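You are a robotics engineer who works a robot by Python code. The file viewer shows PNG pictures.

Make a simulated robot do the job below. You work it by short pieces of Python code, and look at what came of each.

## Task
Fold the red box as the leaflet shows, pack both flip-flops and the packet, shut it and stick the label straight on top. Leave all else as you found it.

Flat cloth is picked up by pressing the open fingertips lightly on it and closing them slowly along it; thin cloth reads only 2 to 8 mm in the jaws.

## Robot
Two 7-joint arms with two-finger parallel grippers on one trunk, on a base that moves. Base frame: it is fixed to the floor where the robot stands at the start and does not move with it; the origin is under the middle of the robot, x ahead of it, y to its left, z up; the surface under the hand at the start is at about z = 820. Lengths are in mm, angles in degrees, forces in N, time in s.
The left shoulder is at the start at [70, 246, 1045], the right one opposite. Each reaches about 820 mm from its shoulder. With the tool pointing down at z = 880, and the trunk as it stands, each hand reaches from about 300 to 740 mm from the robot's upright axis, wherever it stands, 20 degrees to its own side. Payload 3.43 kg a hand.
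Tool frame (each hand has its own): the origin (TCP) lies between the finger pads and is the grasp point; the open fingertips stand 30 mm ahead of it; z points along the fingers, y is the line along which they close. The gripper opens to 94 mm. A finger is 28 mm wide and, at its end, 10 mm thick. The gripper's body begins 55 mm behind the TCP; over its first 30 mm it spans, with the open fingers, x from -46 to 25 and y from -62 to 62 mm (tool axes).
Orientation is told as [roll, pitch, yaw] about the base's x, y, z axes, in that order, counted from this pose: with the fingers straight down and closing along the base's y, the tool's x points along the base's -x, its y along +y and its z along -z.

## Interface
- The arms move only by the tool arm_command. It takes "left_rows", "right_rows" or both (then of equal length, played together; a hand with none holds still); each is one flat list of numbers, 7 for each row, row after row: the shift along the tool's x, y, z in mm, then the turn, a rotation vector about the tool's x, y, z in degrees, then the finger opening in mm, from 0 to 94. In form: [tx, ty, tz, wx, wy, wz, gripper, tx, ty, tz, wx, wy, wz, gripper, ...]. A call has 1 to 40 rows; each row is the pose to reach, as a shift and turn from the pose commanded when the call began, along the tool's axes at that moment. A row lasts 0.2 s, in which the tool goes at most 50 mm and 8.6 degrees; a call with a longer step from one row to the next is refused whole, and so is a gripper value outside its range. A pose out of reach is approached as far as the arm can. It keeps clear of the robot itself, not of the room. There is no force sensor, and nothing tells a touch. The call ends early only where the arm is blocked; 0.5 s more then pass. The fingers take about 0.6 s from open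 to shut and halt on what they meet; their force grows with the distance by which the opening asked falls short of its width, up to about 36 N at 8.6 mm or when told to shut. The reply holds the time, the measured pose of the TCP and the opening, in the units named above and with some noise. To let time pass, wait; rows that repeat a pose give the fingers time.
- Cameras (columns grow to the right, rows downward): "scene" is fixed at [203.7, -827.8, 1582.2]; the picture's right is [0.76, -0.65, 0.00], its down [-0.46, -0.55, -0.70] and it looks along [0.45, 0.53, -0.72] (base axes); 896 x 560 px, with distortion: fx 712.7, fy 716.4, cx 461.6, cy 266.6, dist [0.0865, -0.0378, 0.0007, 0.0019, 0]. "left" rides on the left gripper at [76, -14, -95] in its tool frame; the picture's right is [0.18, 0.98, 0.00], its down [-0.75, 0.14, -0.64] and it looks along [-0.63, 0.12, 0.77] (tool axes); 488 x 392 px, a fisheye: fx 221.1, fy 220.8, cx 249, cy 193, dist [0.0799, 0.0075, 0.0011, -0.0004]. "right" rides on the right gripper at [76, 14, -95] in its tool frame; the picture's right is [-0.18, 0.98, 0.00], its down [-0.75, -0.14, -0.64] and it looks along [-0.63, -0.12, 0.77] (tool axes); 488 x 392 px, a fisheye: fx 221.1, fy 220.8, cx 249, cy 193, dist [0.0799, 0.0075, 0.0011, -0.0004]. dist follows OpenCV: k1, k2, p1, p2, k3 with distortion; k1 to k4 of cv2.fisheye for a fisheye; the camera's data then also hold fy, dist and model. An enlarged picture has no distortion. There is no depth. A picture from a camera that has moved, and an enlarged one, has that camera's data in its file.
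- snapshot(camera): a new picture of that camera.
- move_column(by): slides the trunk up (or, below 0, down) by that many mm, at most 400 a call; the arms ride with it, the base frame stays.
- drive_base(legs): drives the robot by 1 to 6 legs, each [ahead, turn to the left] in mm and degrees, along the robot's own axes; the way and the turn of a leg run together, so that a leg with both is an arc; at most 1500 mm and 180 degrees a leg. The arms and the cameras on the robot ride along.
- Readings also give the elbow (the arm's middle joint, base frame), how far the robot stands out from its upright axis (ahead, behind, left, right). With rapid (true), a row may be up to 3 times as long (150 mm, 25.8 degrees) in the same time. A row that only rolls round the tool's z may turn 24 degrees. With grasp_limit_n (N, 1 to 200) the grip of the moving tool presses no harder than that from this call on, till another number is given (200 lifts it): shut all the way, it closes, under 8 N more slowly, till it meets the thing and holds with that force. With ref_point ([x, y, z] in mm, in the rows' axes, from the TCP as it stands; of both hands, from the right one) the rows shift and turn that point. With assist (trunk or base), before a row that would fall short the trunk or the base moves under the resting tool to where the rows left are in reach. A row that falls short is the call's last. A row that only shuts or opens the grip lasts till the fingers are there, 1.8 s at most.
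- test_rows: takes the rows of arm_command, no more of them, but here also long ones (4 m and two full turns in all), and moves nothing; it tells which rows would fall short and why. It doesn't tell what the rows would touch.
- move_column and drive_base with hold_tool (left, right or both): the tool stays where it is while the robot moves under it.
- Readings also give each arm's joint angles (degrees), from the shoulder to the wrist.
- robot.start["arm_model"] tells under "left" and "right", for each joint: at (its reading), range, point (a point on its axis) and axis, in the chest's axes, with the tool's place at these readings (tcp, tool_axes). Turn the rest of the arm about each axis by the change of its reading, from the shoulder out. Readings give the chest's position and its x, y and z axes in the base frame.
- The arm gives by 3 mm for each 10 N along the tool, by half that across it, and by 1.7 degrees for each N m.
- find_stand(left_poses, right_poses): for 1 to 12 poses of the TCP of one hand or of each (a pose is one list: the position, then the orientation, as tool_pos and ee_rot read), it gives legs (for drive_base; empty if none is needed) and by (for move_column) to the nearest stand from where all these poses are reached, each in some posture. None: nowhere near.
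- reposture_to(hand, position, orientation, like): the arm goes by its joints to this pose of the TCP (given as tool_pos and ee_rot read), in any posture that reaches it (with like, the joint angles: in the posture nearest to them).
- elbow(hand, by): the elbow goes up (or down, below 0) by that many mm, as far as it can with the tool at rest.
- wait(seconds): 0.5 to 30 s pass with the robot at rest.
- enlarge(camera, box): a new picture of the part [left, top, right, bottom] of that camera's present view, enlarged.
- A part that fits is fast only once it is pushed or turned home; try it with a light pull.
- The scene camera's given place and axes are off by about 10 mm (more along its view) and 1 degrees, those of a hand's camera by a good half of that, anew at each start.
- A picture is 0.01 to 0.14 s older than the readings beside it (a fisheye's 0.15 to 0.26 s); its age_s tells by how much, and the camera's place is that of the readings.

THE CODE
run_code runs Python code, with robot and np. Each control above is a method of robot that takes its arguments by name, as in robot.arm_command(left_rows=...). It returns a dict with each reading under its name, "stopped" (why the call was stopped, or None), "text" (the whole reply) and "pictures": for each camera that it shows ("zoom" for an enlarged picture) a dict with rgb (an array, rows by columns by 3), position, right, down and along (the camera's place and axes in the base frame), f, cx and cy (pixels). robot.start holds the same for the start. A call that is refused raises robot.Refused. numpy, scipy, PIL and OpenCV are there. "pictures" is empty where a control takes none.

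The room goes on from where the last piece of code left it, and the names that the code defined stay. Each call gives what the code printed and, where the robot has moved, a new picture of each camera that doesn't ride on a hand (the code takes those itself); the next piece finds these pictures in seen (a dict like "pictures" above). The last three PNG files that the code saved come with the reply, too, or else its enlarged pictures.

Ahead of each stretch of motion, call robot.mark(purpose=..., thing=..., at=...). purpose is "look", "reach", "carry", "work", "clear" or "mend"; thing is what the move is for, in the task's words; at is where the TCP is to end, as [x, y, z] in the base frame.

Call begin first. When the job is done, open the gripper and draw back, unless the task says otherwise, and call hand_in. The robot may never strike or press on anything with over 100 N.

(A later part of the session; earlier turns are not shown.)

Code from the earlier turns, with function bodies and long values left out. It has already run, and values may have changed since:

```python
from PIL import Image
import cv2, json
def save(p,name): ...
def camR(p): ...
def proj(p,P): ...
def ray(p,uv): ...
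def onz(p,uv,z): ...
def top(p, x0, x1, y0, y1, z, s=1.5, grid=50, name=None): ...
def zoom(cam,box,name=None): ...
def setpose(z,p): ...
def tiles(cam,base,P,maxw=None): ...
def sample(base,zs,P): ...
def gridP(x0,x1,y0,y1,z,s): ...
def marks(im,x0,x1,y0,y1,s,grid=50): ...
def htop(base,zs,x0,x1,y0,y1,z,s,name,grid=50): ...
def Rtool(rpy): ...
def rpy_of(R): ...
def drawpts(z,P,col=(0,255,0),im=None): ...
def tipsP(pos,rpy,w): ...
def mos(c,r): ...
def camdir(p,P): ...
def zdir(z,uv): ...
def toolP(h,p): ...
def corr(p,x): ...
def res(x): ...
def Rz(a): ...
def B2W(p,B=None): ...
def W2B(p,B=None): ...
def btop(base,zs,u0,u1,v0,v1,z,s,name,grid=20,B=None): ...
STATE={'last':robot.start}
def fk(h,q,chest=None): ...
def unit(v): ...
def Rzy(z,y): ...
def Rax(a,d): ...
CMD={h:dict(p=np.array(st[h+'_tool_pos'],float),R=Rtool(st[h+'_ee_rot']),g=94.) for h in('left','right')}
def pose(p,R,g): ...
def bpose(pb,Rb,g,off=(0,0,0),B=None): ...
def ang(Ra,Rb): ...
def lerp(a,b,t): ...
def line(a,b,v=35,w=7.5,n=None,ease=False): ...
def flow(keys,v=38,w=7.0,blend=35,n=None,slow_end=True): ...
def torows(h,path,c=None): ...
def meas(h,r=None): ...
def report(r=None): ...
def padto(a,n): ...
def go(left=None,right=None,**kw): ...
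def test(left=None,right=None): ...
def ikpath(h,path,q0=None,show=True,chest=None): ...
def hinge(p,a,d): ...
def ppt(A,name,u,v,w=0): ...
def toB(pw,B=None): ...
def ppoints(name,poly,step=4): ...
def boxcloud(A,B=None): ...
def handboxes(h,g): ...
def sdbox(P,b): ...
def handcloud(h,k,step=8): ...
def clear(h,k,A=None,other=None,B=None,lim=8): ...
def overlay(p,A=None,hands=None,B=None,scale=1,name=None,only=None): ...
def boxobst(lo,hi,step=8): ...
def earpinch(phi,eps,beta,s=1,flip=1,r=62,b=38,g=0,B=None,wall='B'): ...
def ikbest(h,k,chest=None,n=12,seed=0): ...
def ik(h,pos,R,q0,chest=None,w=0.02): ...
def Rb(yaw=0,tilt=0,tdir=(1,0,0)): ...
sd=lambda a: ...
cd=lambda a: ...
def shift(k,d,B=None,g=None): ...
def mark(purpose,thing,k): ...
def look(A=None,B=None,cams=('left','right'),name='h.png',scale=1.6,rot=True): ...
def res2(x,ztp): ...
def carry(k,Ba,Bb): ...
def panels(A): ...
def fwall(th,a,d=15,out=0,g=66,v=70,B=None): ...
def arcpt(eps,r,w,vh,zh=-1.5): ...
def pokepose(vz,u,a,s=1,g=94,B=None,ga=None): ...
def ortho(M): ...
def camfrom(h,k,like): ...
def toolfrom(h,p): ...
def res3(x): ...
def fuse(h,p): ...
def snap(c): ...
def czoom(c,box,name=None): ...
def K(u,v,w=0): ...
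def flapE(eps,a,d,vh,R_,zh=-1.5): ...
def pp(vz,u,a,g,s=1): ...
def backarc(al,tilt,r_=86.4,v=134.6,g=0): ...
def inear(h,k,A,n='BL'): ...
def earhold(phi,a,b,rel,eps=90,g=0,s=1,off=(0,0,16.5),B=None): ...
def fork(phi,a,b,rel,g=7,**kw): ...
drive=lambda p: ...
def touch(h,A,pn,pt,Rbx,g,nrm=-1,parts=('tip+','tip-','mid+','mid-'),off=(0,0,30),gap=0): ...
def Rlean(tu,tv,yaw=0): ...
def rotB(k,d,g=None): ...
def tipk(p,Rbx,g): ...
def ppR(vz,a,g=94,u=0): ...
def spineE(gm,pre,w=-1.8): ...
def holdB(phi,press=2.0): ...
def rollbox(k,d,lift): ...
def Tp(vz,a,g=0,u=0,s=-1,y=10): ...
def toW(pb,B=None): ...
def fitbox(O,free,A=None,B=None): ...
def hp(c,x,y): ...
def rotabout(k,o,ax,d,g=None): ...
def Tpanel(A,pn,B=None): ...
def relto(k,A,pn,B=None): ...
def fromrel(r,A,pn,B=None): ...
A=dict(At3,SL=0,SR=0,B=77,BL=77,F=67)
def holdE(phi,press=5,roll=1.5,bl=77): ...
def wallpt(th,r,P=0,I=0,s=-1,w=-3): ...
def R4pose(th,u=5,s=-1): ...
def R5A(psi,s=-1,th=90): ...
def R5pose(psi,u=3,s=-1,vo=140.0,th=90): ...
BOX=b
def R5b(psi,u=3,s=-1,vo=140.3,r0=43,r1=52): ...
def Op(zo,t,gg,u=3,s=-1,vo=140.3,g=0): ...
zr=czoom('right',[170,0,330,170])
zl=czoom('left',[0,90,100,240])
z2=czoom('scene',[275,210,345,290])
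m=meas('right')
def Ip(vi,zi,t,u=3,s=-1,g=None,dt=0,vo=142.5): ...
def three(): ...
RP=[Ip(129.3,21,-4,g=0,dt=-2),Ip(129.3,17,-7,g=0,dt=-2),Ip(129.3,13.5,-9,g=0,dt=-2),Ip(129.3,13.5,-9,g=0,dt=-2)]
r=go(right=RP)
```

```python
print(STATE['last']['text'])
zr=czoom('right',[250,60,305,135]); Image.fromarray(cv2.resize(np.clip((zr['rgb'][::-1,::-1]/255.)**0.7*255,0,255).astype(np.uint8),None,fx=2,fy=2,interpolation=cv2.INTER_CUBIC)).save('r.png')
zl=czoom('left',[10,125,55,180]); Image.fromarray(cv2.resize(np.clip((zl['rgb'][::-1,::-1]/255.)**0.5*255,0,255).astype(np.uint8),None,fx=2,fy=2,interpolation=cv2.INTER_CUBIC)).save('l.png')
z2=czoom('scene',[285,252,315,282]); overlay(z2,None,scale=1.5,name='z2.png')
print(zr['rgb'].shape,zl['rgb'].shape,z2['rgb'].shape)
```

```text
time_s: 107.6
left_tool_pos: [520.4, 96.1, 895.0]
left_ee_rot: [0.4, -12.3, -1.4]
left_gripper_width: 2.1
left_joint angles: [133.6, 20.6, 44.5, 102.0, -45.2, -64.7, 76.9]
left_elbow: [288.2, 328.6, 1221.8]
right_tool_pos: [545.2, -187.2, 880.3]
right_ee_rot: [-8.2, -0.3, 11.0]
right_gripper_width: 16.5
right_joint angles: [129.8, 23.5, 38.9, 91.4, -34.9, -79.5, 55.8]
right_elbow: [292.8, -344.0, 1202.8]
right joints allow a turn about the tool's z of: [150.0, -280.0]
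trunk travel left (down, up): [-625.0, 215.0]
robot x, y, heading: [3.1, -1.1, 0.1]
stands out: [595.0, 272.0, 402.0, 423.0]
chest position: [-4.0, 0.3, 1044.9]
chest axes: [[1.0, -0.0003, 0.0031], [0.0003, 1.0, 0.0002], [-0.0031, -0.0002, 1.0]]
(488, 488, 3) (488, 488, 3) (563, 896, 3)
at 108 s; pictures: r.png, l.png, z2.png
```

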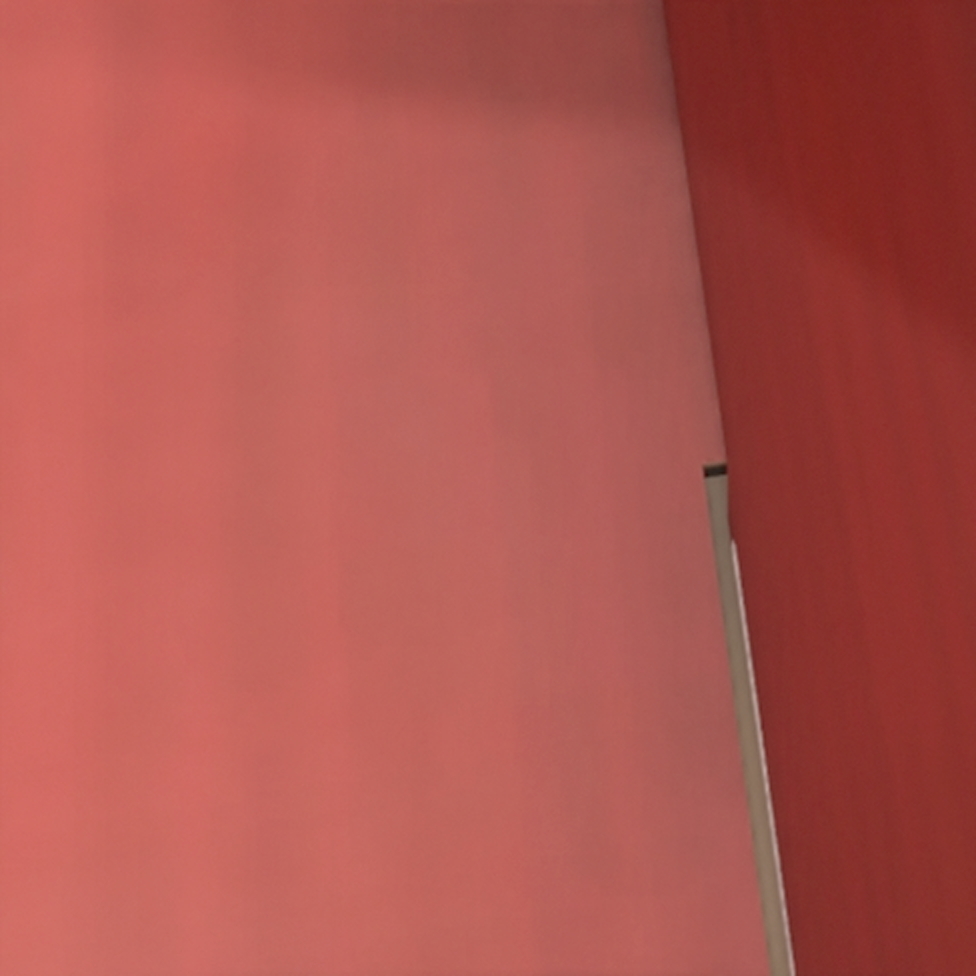

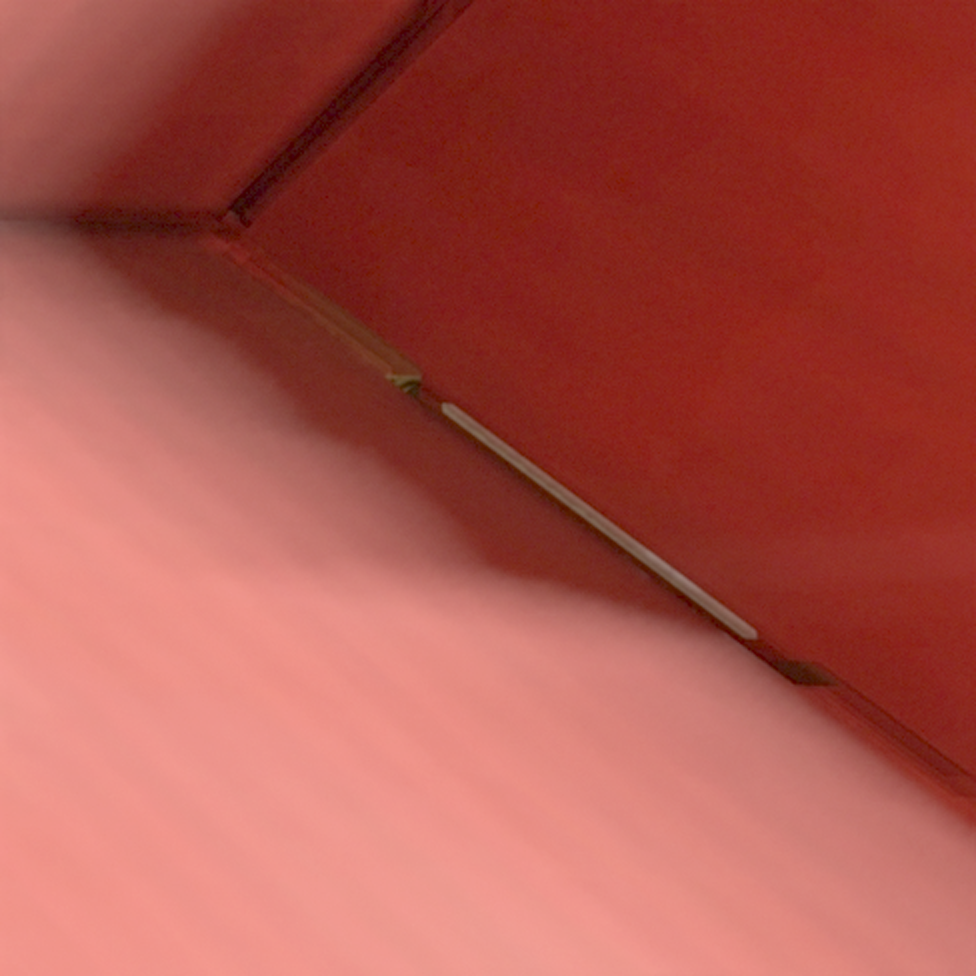

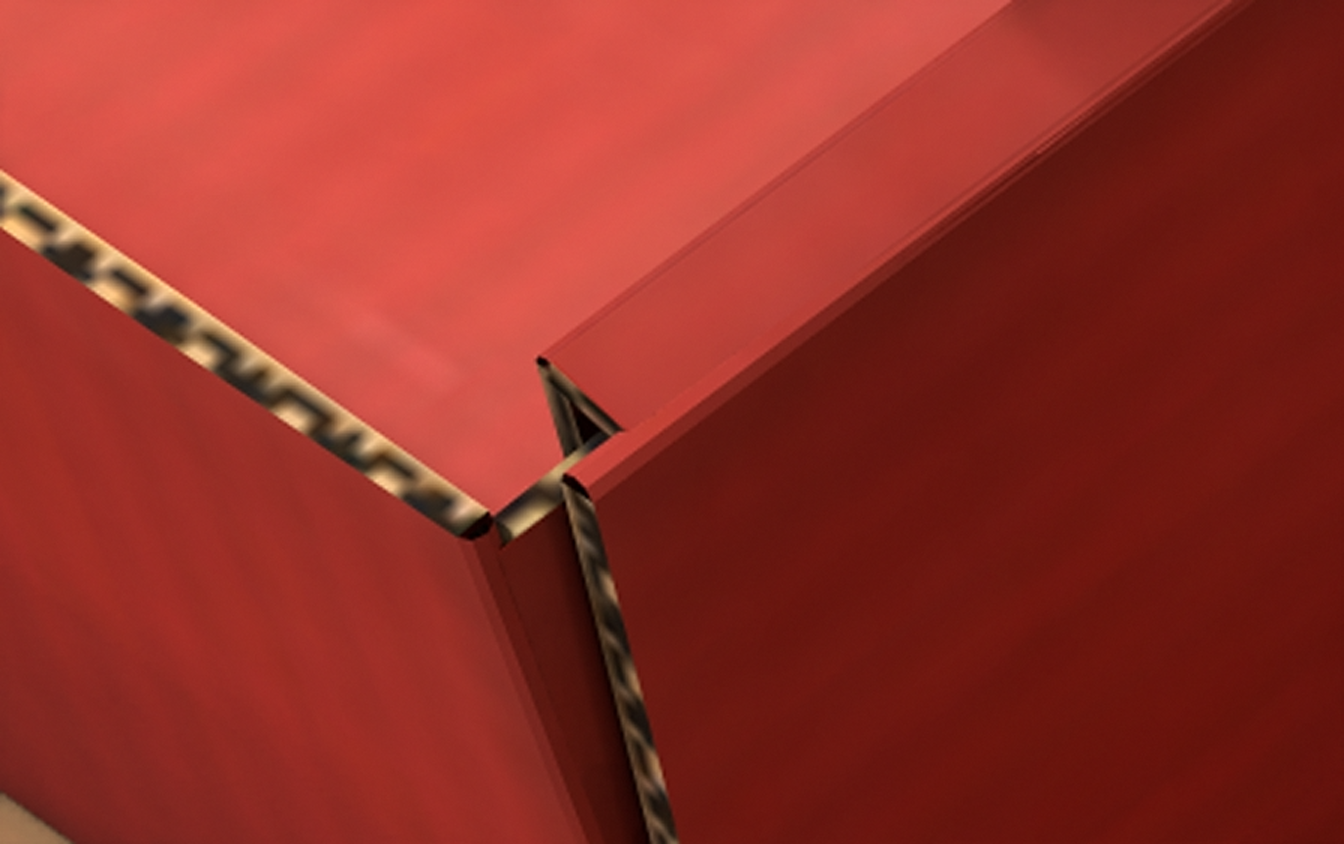

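```python
RP=[Ip(129.8,13.5,-7,g=0,dt=-1),Ip(129.8,12,-6,g=0,dt=-1),Ip(129.8,10,-5,g=0,dt=-1),Ip(129.8,9,-5,g=0,dt=-1)]
mark('work','right inner wall',RP[-1])
r=go(right=RP,grasp_limit_n=16); print(r['text'])
def tabs():
    zr=czoom('right',[240,20,320,120]); a=cv2.resize(np.clip((zr['rgb'][::-1,::-1]/255.)**0.7*255,0,255).astype(np.uint8),None,fx=1.6,fy=1.6,interpolation=cv2.INTER_CUBIC)
    zl=czoom('left',[10,125,55,180]); b=cv2.resize(np.clip((zl['rgb'][::-1,::-1]/255.)**0.5*255,0,255).astype(np.uint8),None,fx=1.6,fy=1.6,interpolation=cv2.INTER_CUBIC)
    Image.fromarray(np.hstack([b,a])).save('l.png')
    z2=czoom('scene',[285,252,315,282]); overlay(z2,None,scale=1.0,name='z2.png')
    m=meas('right'); print(toB(m['p']+m['R']@[0,-m['g']/2,30]),toB(m['p']+m['R']@[0,m['g']/2,30]))
tabs()
```

```text
t 108.6 stopped: None chest [-3.8, 0.5, 1044.8]
  left pos [520.5  96.5 895.7] err(box axes) [ 0.8  -0.6   4.87] rot err [-0.84 -0.58  0.42] g 2.1 q [134  21  44 102 -45 -65  77]
  right pos [ 546.2 -187.6  874.7] err(box axes) [ 0.21 -0.3  12.  ] rot err [ 0.8  -0.6  -0.34] g 15.7 q [129  25  39  92 -35 -77  54]
time_s: 108.6
left_tool_pos: [520.5, 96.5, 895.7]
left_ee_rot: [0.3, -12.3, -1.4]
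left_gripper_width: 2.1
left_joint angles: [133.7, 20.7, 44.5, 102.2, -45.2, -64.6, 76.9]
left_elbow: [288.2, 328.6, 1221.8]
right_tool_pos: [546.2, -187.6, 874.7]
right_ee_rot: [-5.2, -0.6, 10.9]
right_gripper_width: 15.7
right_joint angles: [128.8, 25.4, 39.2, 91.5, -35.0, -77.4, 53.9]
right_elbow: [293.8, -355.8, 1196.3]
right joints allow a turn about the tool's z of: [160.0, -250.0]
trunk travel left (down, up): [-625.0, 215.0]
robot x, y, heading: [3.1, -1.1, 0.1]
stands out: [598.0, 272.0, 402.0, 432.0]
chest position: [-3.8, 0.5, 1044.8]
chest axes: [[1.0, 0.0002, 0.0028], [-0.0002, 1.0, 0.0], [-0.0028, 0.0, 1.0]]
[   3.45 -147.33   22.54] [   3.56 -131.69   21.11]
at 109 s; pictures: scene, l.png, z2.png
```

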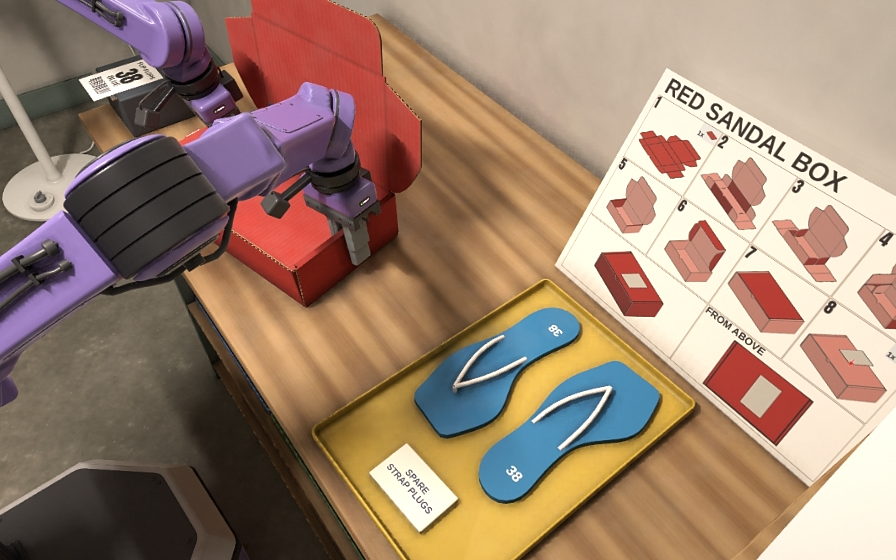

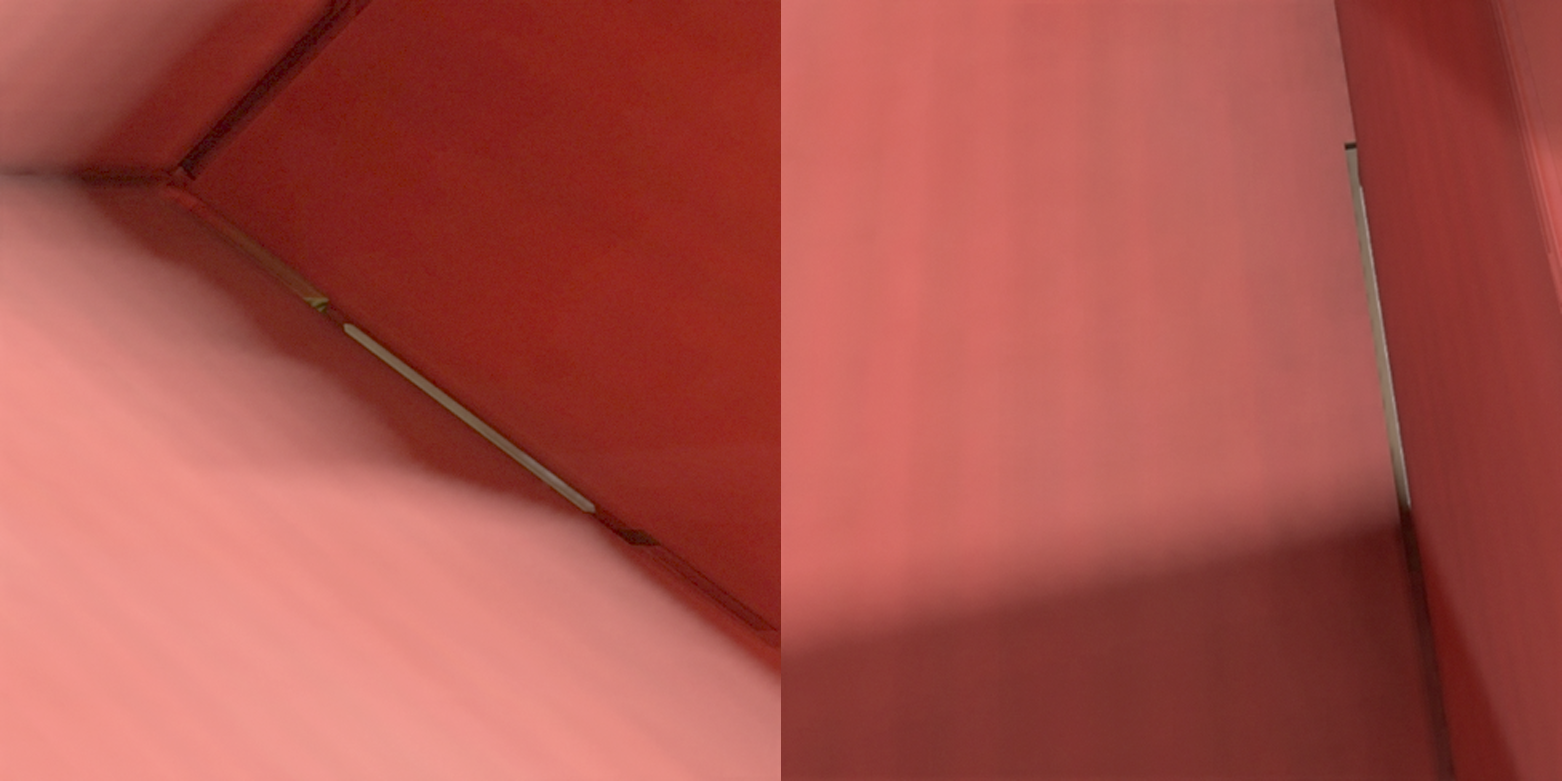

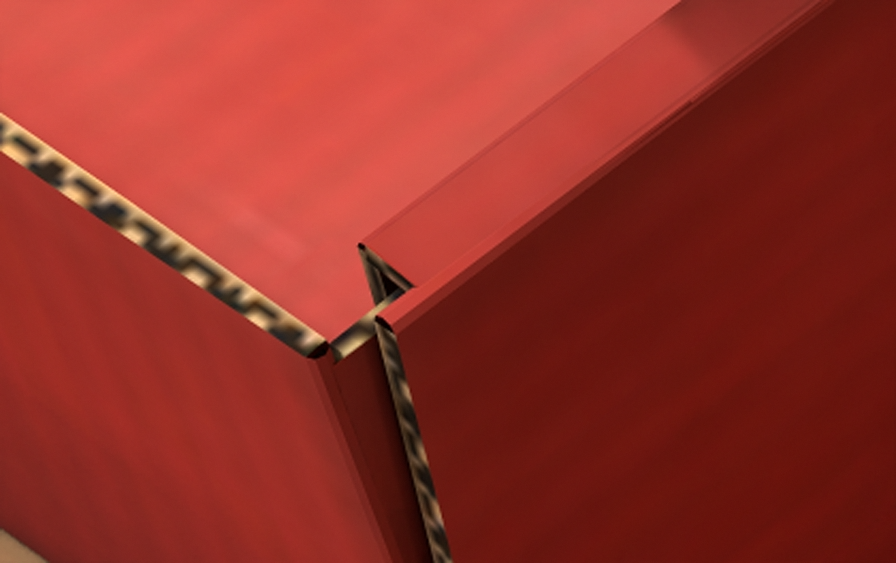

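```python
def topk(v,zz,g,u=3,s=-1,t=0): return bpose((u,s*v,zz),Rb(0,t,(0,-s,0)),g,off=(0,-s*(g/2+5),30))
m=meas('right')
k1=pose(m['p']+[0,0,2],Rz(BOX['yaw'])@Rb(0,-3,(0,1,0)),24)
keys=[k1,topk(119,50,24,t=-1),topk(119,85,24),topk(131.5,85,24),topk(131.5,76,24)]
RP=[k1]+flow(keys,v=30,blend=6)+[topk(131.5,70,24),topk(131.5,65,24),topk(131.5,63,24)]
for k in RP: print(toB(k['p']),k['g'])
mark('work','right inner wall',RP[-1])
r=go(right=RP,grasp_limit_n=200); print(r['text'])
tabs()
```

```text
[   3.21 -136.79   53.7 ] 24.0
[   3.08 -135.98   70.02] 24.0
[   3.   -135.67   92.99] 24.0
[   3.   -139.25  114.57] 24.0
[   3.  -148.5  106. ] 24.0
[   3.  -148.5  100. ] 24.0
[   3.  -148.5   95. ] 24.0
[   3.  -148.5   93. ] 24.0
t 110.6 stopped: None chest [-2.7, 1.6, 1044.4]
  left pos [520.9  96.5 895.7] err(box axes) [ 1.19 -0.67  4.87] rot err [-0.86 -0.68  0.12] g 2.1 q [134  21  45 102 -45 -65  77]
  right pos [ 546.4 -198.   927.8] err(box axes) [-1.62  1.47 11.8 ] rot err [ 0.3  -0.2   0.16] g 23.7 q [132  31  42  89 -27 -85  50]
time_s: 110.6
left_tool_pos: [520.9, 96.5, 895.7]
left_ee_rot: [0.3, -12.4, -1.7]
left_gripper_width: 2.1
left_joint angles: [133.6, 20.6, 44.6, 102.1, -45.2, -64.7, 76.7]
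left_elbow: [288.2, 328.6, 1221.8]
right_tool_pos: [546.4, -198.0, 927.8]
right_ee_rot: [0.3, -0.2, 11.4]
right_gripper_width: 23.7
right_joint angles: [132.2, 30.6, 42.4, 89.4, -27.4, -85.1, 50.5]
right_elbow: [278.2, -376.3, 1199.9]
right joints allow a turn about the tool's z of: [170.0, -270.0]
trunk travel left (down, up): [-625.0, 215.0]
robot x, y, heading: [3.1, -1.1, 0.1]
stands out: [605.0, 272.0, 403.0, 455.0]
chest position: [-2.7, 1.6, 1044.4]
chest axes: [[1.0, -0.0003, 0.0026], [0.0003, 1.0, -0.001], [-0.0026, 0.001, 1.0]]
[   1.52 -158.72   74.74] [   1.45 -135.02   74.86]
at 111 s; pictures: scene, l.png, z2.png
```

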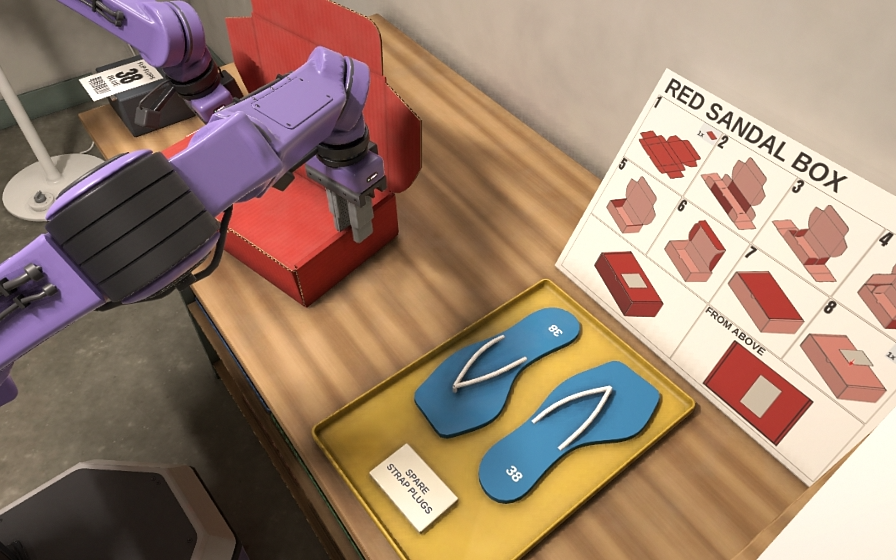

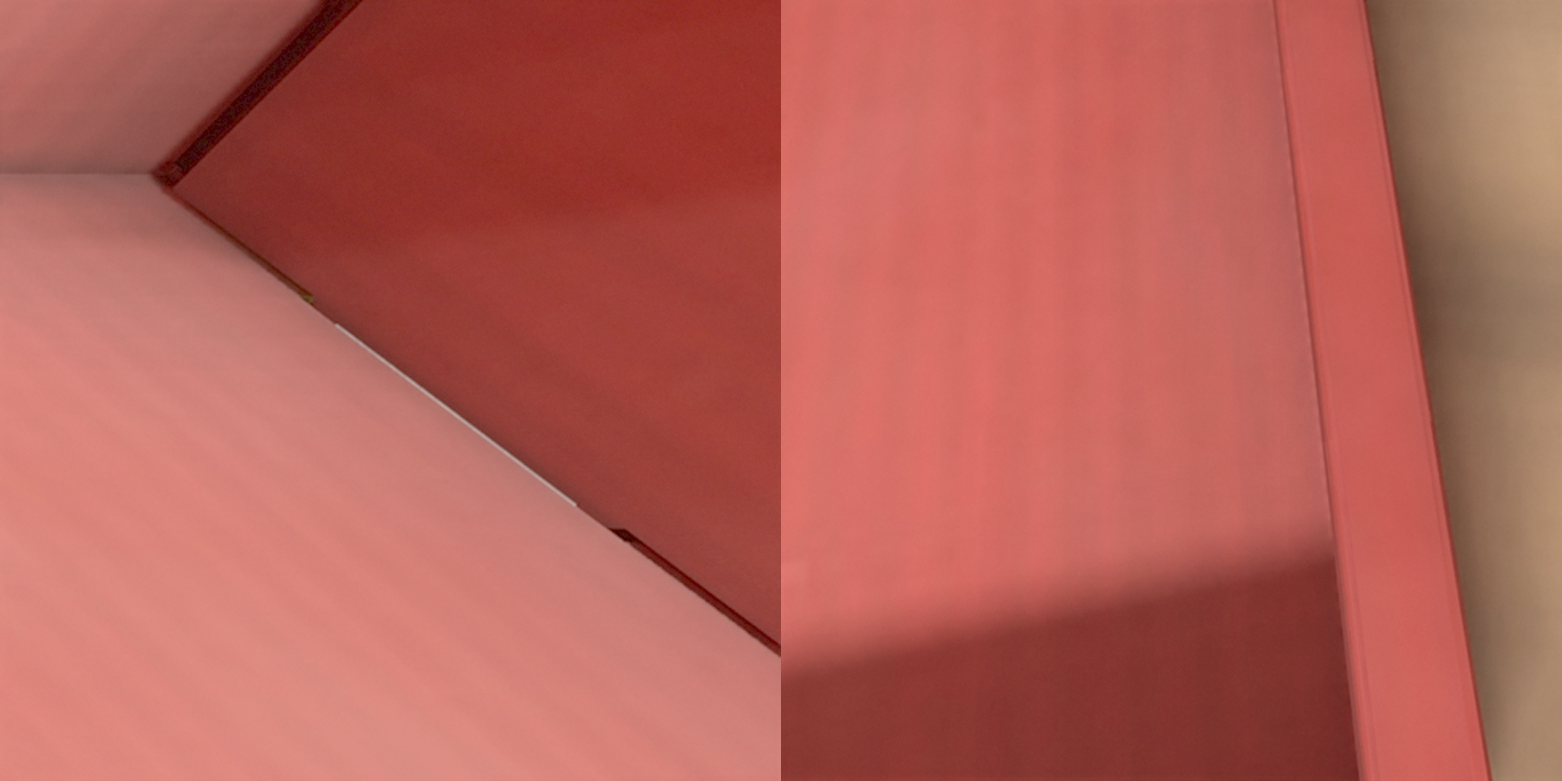

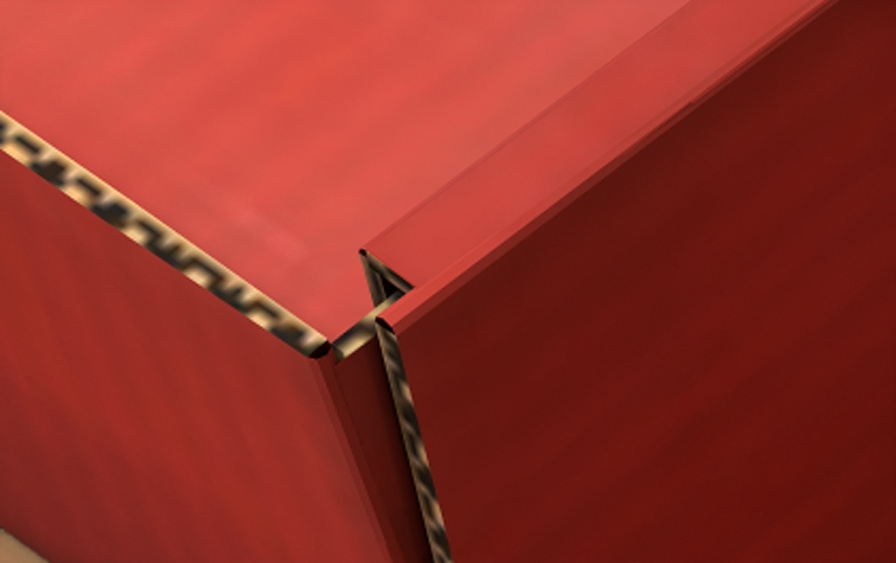

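```python
def wallgrip(zz,g,u=0,s=-1,v=134.4,t=0): return bpose((u,s*v,zz),Rb(0,t,(0,-s,0)),g,off=(0,0,30))
RP=[topk(131.5,60,24),topk(131.5,58.5,24)]
mark('work','right inner wall',RP[-1])
r=go(right=RP); print(r['text'][-250:])
zl=czoom('left',[10,125,55,180]); b1=cv2.resize(np.clip((zl['rgb'][::-1,::-1]/255.)**0.5*255,0,255).astype(np.uint8),None,fx=1.6,fy=1.6,interpolation=cv2.INTER_CUBIC)
keys=[CMD['right'],topk(131.5,86,26),wallgrip(86,30),wallgrip(18,28)]
RP=flow(keys,v=30,blend=7)
RP+=[wallgrip(17,0)]
mark('reach','right side wall',RP[-1])
r=go(right=RP,grasp_limit_n=200); print(r['text'][-250:])
zl=czoom('left',[10,125,55,180]); b2=cv2.resize(np.clip((zl['rgb'][::-1,::-1]/255.)**0.5*255,0,255).astype(np.uint8),None,fx=1.6,fy=1.6,interpolation=cv2.INTER_CUBIC)
Image.fromarray(np.hstack([b1,b2])).save('l.png')
A.update(B=87.5)
z=czoom('scene',[100,0,560,410]); overlay(z,A,scale=1.8,name='z1.png')
P1=look(A)
```

```text
t 111.3 stopped: None chest [-2.8, 0.7, 1044.8]
  left pos [520.6  96.6 895.5] err(box axes) [ 0.92 -0.52  4.67] rot err [-0.88 -0.78  0.12] g 2.1 q [134  21  45 102 -45 -65  77]
  right pos [ 546.4 -198.   927.3] err(box axes) [-1.62  1.47 15.8 ] rot err [ 0.5  -0.4  -0.04] g 23.6 q [132  31  42  89 -27 -85  50]
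0.0]
trunk travel left (down, up): [-625.0, 215.0]
robot x, y, heading: [3.1, -1.1, 0.1]
stands out: [605.0, 272.0, 404.0, 456.0]
chest position: [-2.8, 0.7, 1044.8]
chest axes: [[1.0, -0.0002, 0.0034], [0.0002, 1.0, -0.0011], [-0.0034, 0.0011, 1.0]]
t 113.0 stopped: None chest [-1.8, 0.4, 1045.2]
  left pos [520.9  96.8 895.6] err(box axes) [ 1.25 -0.38  4.77] rot err [-0.76 -0.7   0.54] g 2.1 q [134  20  44 102 -45 -65  77]
  right pos [ 543.2 -187.   877.6] err(box axes) [ 0.39 -1.21  7.6 ] rot err [-0.2  -0.3  -0.24] g 13.2 q [128  29  41  92 -33 -77  51]
0.0]
trunk travel left (down, up): [-625.0, 215.0]
robot x, y, heading: [3.2, -1.1, 0.1]
stands out: [599.0, 272.0, 402.0, 449.0]
chest position: [-1.8, 0.4, 1045.2]
chest axes: [[1.0, -0.0005, 0.0023], [0.0005, 1.0, -0.0004], [-0.0023, 0.0004, 1.0]]
at 113 s; pictures: scene, l.png, z1.png, h.png
```

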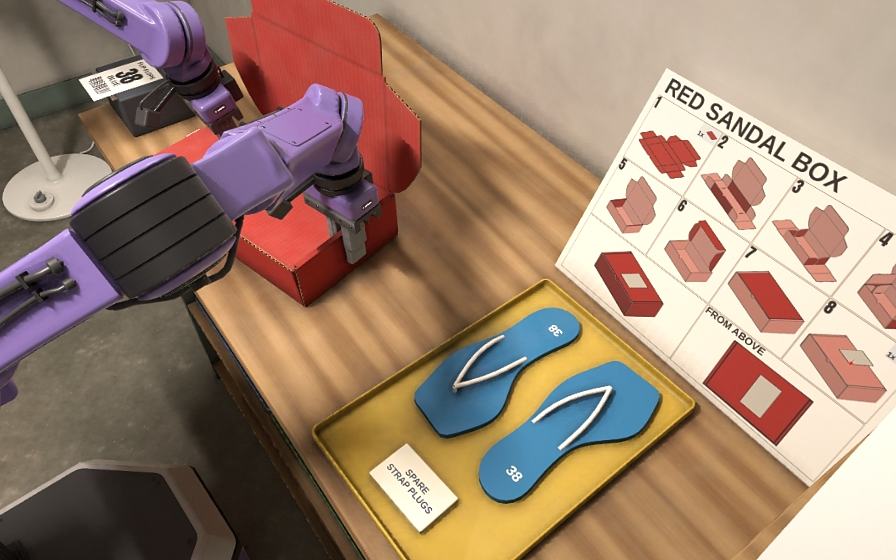

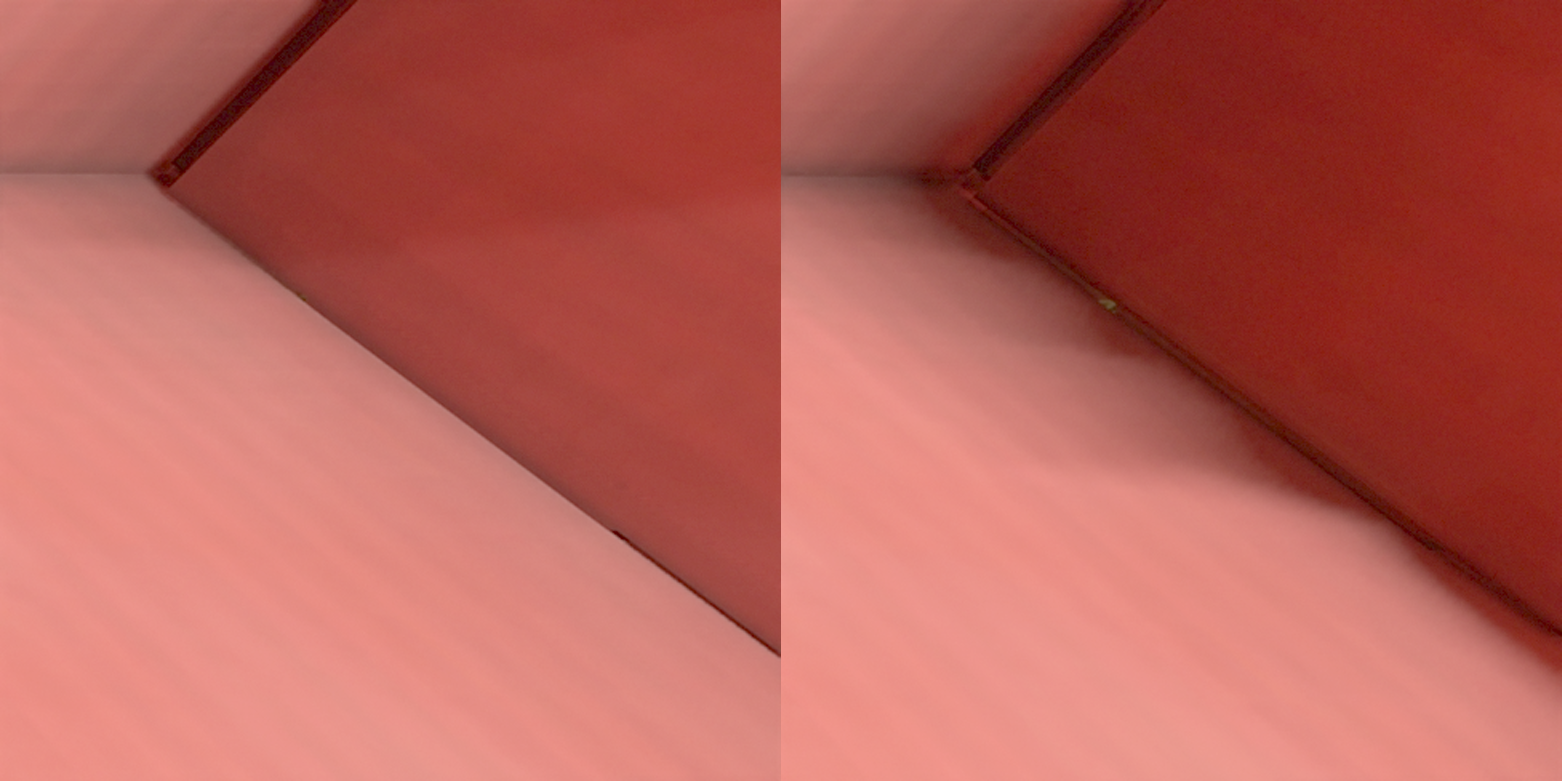

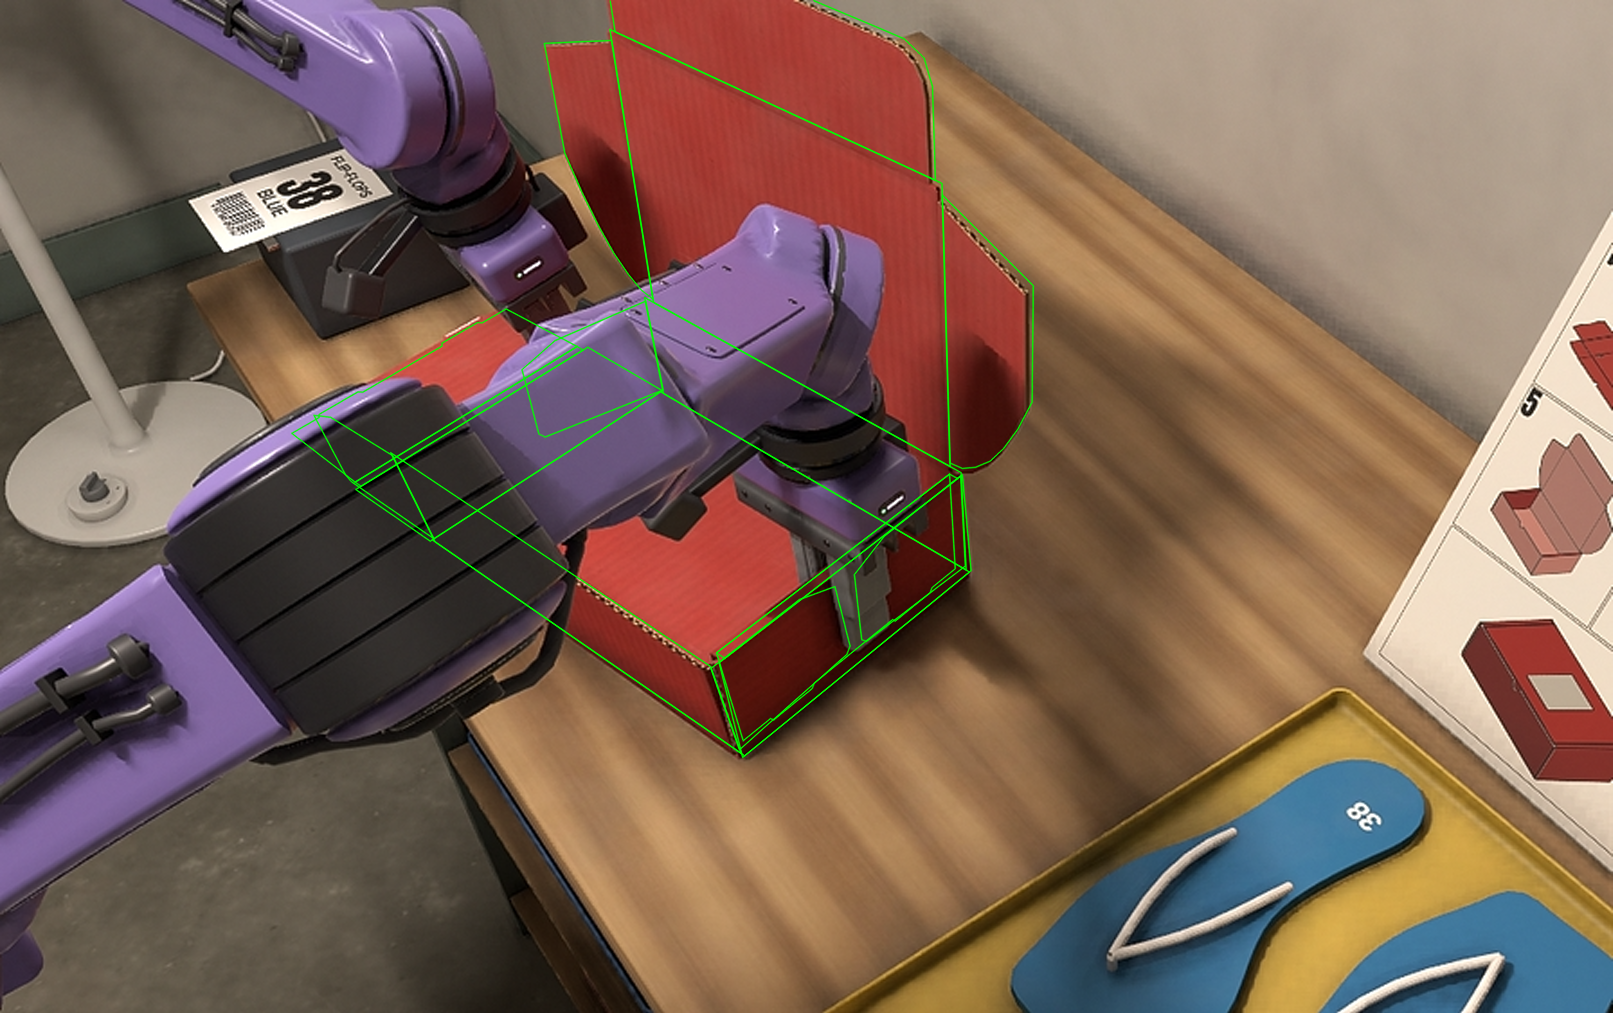

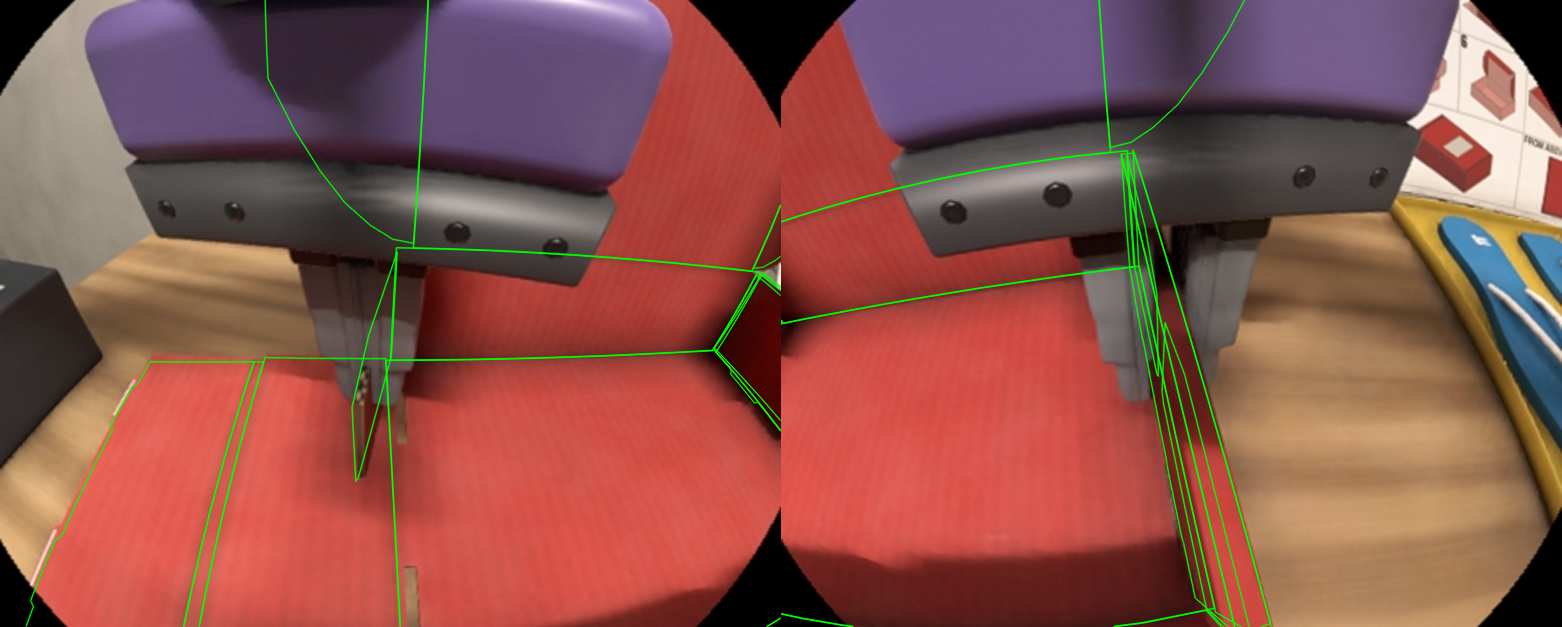

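```python
A.update(B=85.5,F=85,PR=95,IR=85)
def earB(gam,g=94,a=64,b=45,tu=17,gap=0):
    return touch('left',dict(A,BL=gam),'BL',K(92+b,135.5+a),Rlean(tu,0),g,parts=('tip+','mid+'),off=(0,g/2+5,30),gap=gap)
print(toB(meas('left')['p']))
gs=[(80,25,13),(86,55,14),(95,85,15),(108,94,16),(122,94,17),(135,94,17),(144,94,17),(148,94,17),(158,94,17),(168,94,17)]
for gam,g,tu in gs:
    k=earB(gam,g,tu=tu); print(gam,toB(k['p']),clear('left',k,dict(A,BL=gam),other=CMD['right'],lim=22))
test(left=[earB(gam,g,tu=tu) for gam,g,tu in gs])
```

```text
[ 33.84 147.09  72.6 ]
80 [ 27.6  138.85  78.46] [(0.1, 'tip+', 'BL'), (3.1, 'mid+', 'BL'), (16.2, 'tip-', 'BL'), (17.5, 'mid-', 'BL')]
86 [ 25.   115.47  78.5 ] [(0.1, 'tip+', 'BL'), (2.3, 'mid+', 'BL')]
95 [23.16 90.21 78.48] [(0.1, 'tip+', 'BL'), (2.4, 'mid+', 'BL')]
108 [22.83 73.41 78.32] [(0.1, 'tip+', 'BL'), (4.3, 'mid+', 'BL')]
122 [25.06 60.34 77.96] [(0.1, 'tip+', 'BL'), (5.8, 'mid+', 'BL')]
135 [31.31 47.42 77.47] [(0.1, 'tip+', 'BL'), (6.0, 'mid+', 'BL')]
144 [35.81 40.45 77.12] [(0.1, 'tip+', 'BL'), (7.5, 'mid+', 'BL')]
148 [38.95 36.98 76.87] [(0.1, 'tip+', 'BL'), (7.6, 'mid+', 'BL')]
158 [47.15 29.63 76.22] [(0.1, 'tip+', 'BL'), (8.5, 'mid+', 'BL')]
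168 [57.2  23.6  75.43] [(0.1, 'tip+', 'BL'), (8.8, 'mid+', 'BL'), (15.9, 'tip+', 'B'), (15.9, 'tip-', 'B')]
every row is in reach
at 113 s; pictures: scene
```

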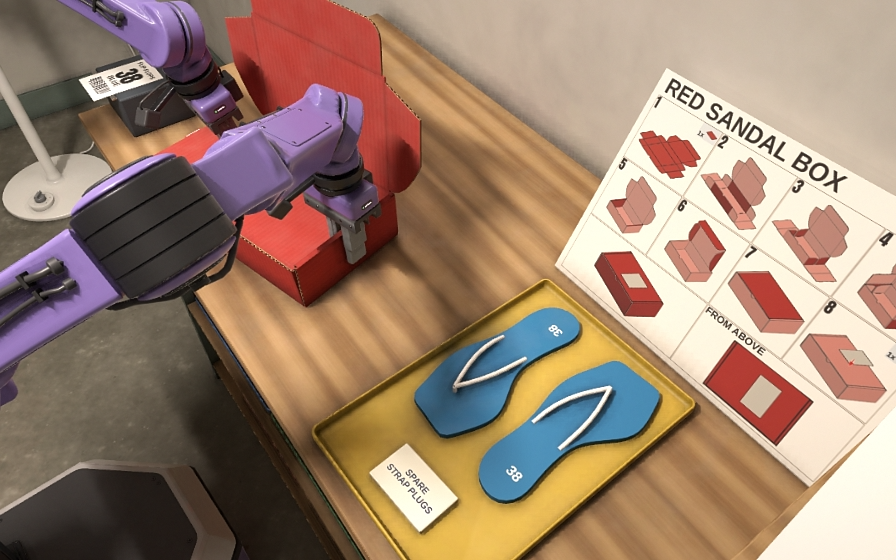

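```python
m=meas('left'); k0=pose(m['p']+[0,-2,1],CMD['left']['R'],12)
keys=[k0,earB(82,36,tu=14),earB(90,70,tu=15),earB(100,94,tu=16),earB(112),earB(124),earB(136),earB(148)]
LP=[k0]+flow(keys,v=24,w=6,blend=8)
print(len(LP))
mark('work','left rear ear',LP[-1])
r=go(left=LP)
A['BL']=148
P1=look(A)
z=czoom('scene',[100,0,560,410]); overlay(z,A,scale=1.8,name='z1.png')
```

```text
9
t 116.1 stopped: None chest [-2.7, -0.3, 1044.4]
  left pos [547.9 -12.  900.6] err(box axes) [ 0.16 -1.87  0.73] rot err [ 0.   -0.1   0.16] g 93.8 q [130  -1  47  84 -39 -67  94]
  right pos [ 543.2 -186.8  877.5] err(box axes) [ 0.42 -1.02  7.5 ] rot err [-0.3  -0.6  -0.34] g 13.2 q [128  29  41  92 -33 -77  52]
at 116 s; pictures: scene, h.png, z1.png
```

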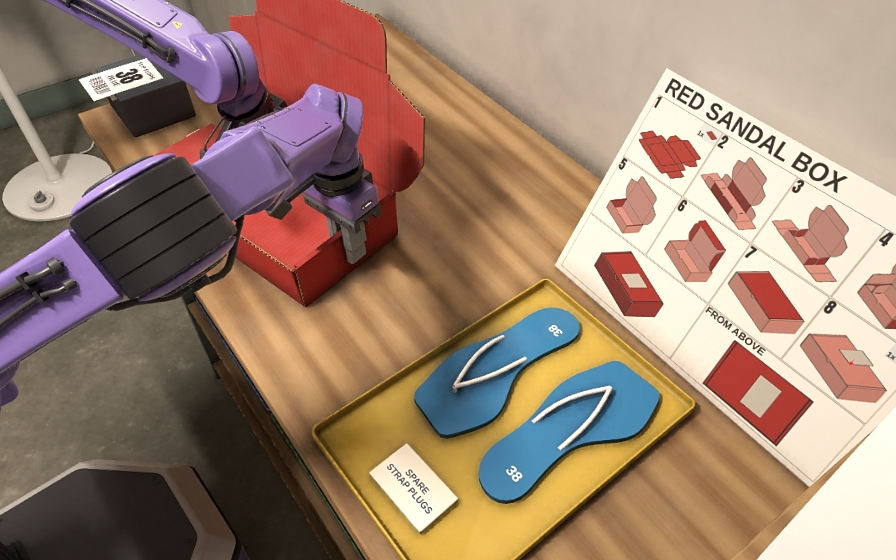

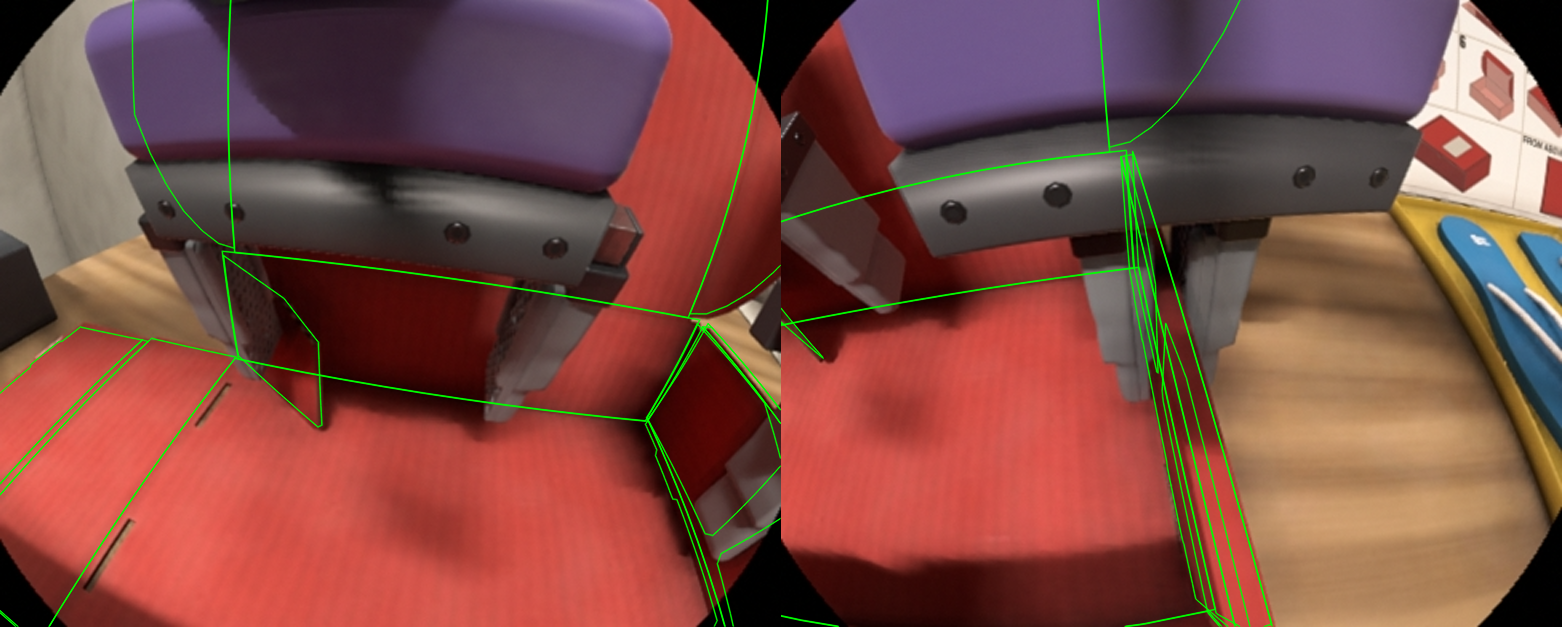

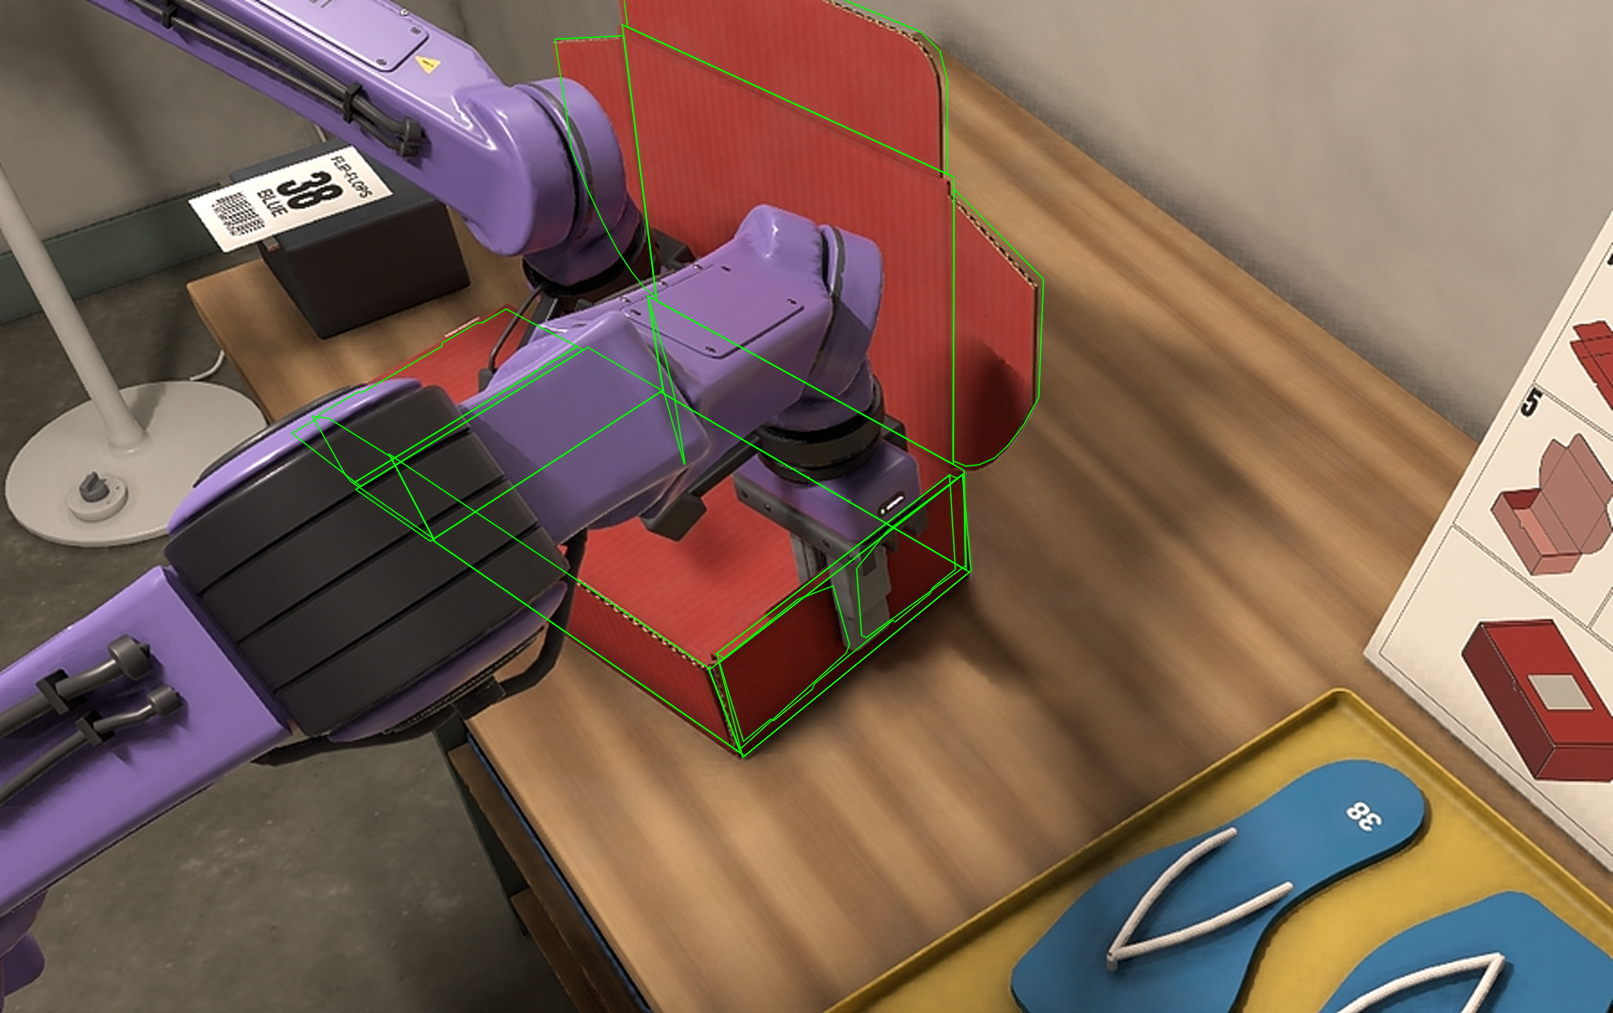

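```python
A['B']=86
LP=[earB(154),earB(160)]
mark('work','left rear ear',LP[-1])
r=go(left=LP)
A['BL']=160
P1=look(A)
```

```text
t 117.0 stopped: None chest [-2.6, -0.3, 1044.4]
  left pos [558.1 -17.5 896.9] err(box axes) [-0.4  -0.63 -1.89] rot err [ 0.   -0.1   0.06] g 93.9 q [128  -2  47  80 -38 -68  93]
  right pos [ 543.2 -186.8  877.5] err(box axes) [ 0.42 -1.02  7.5 ] rot err [-0.3  -0.6  -0.34] g 13.2 q [128  29  41  92 -33 -77  52]
at 117 s; pictures: scene, h.png
```

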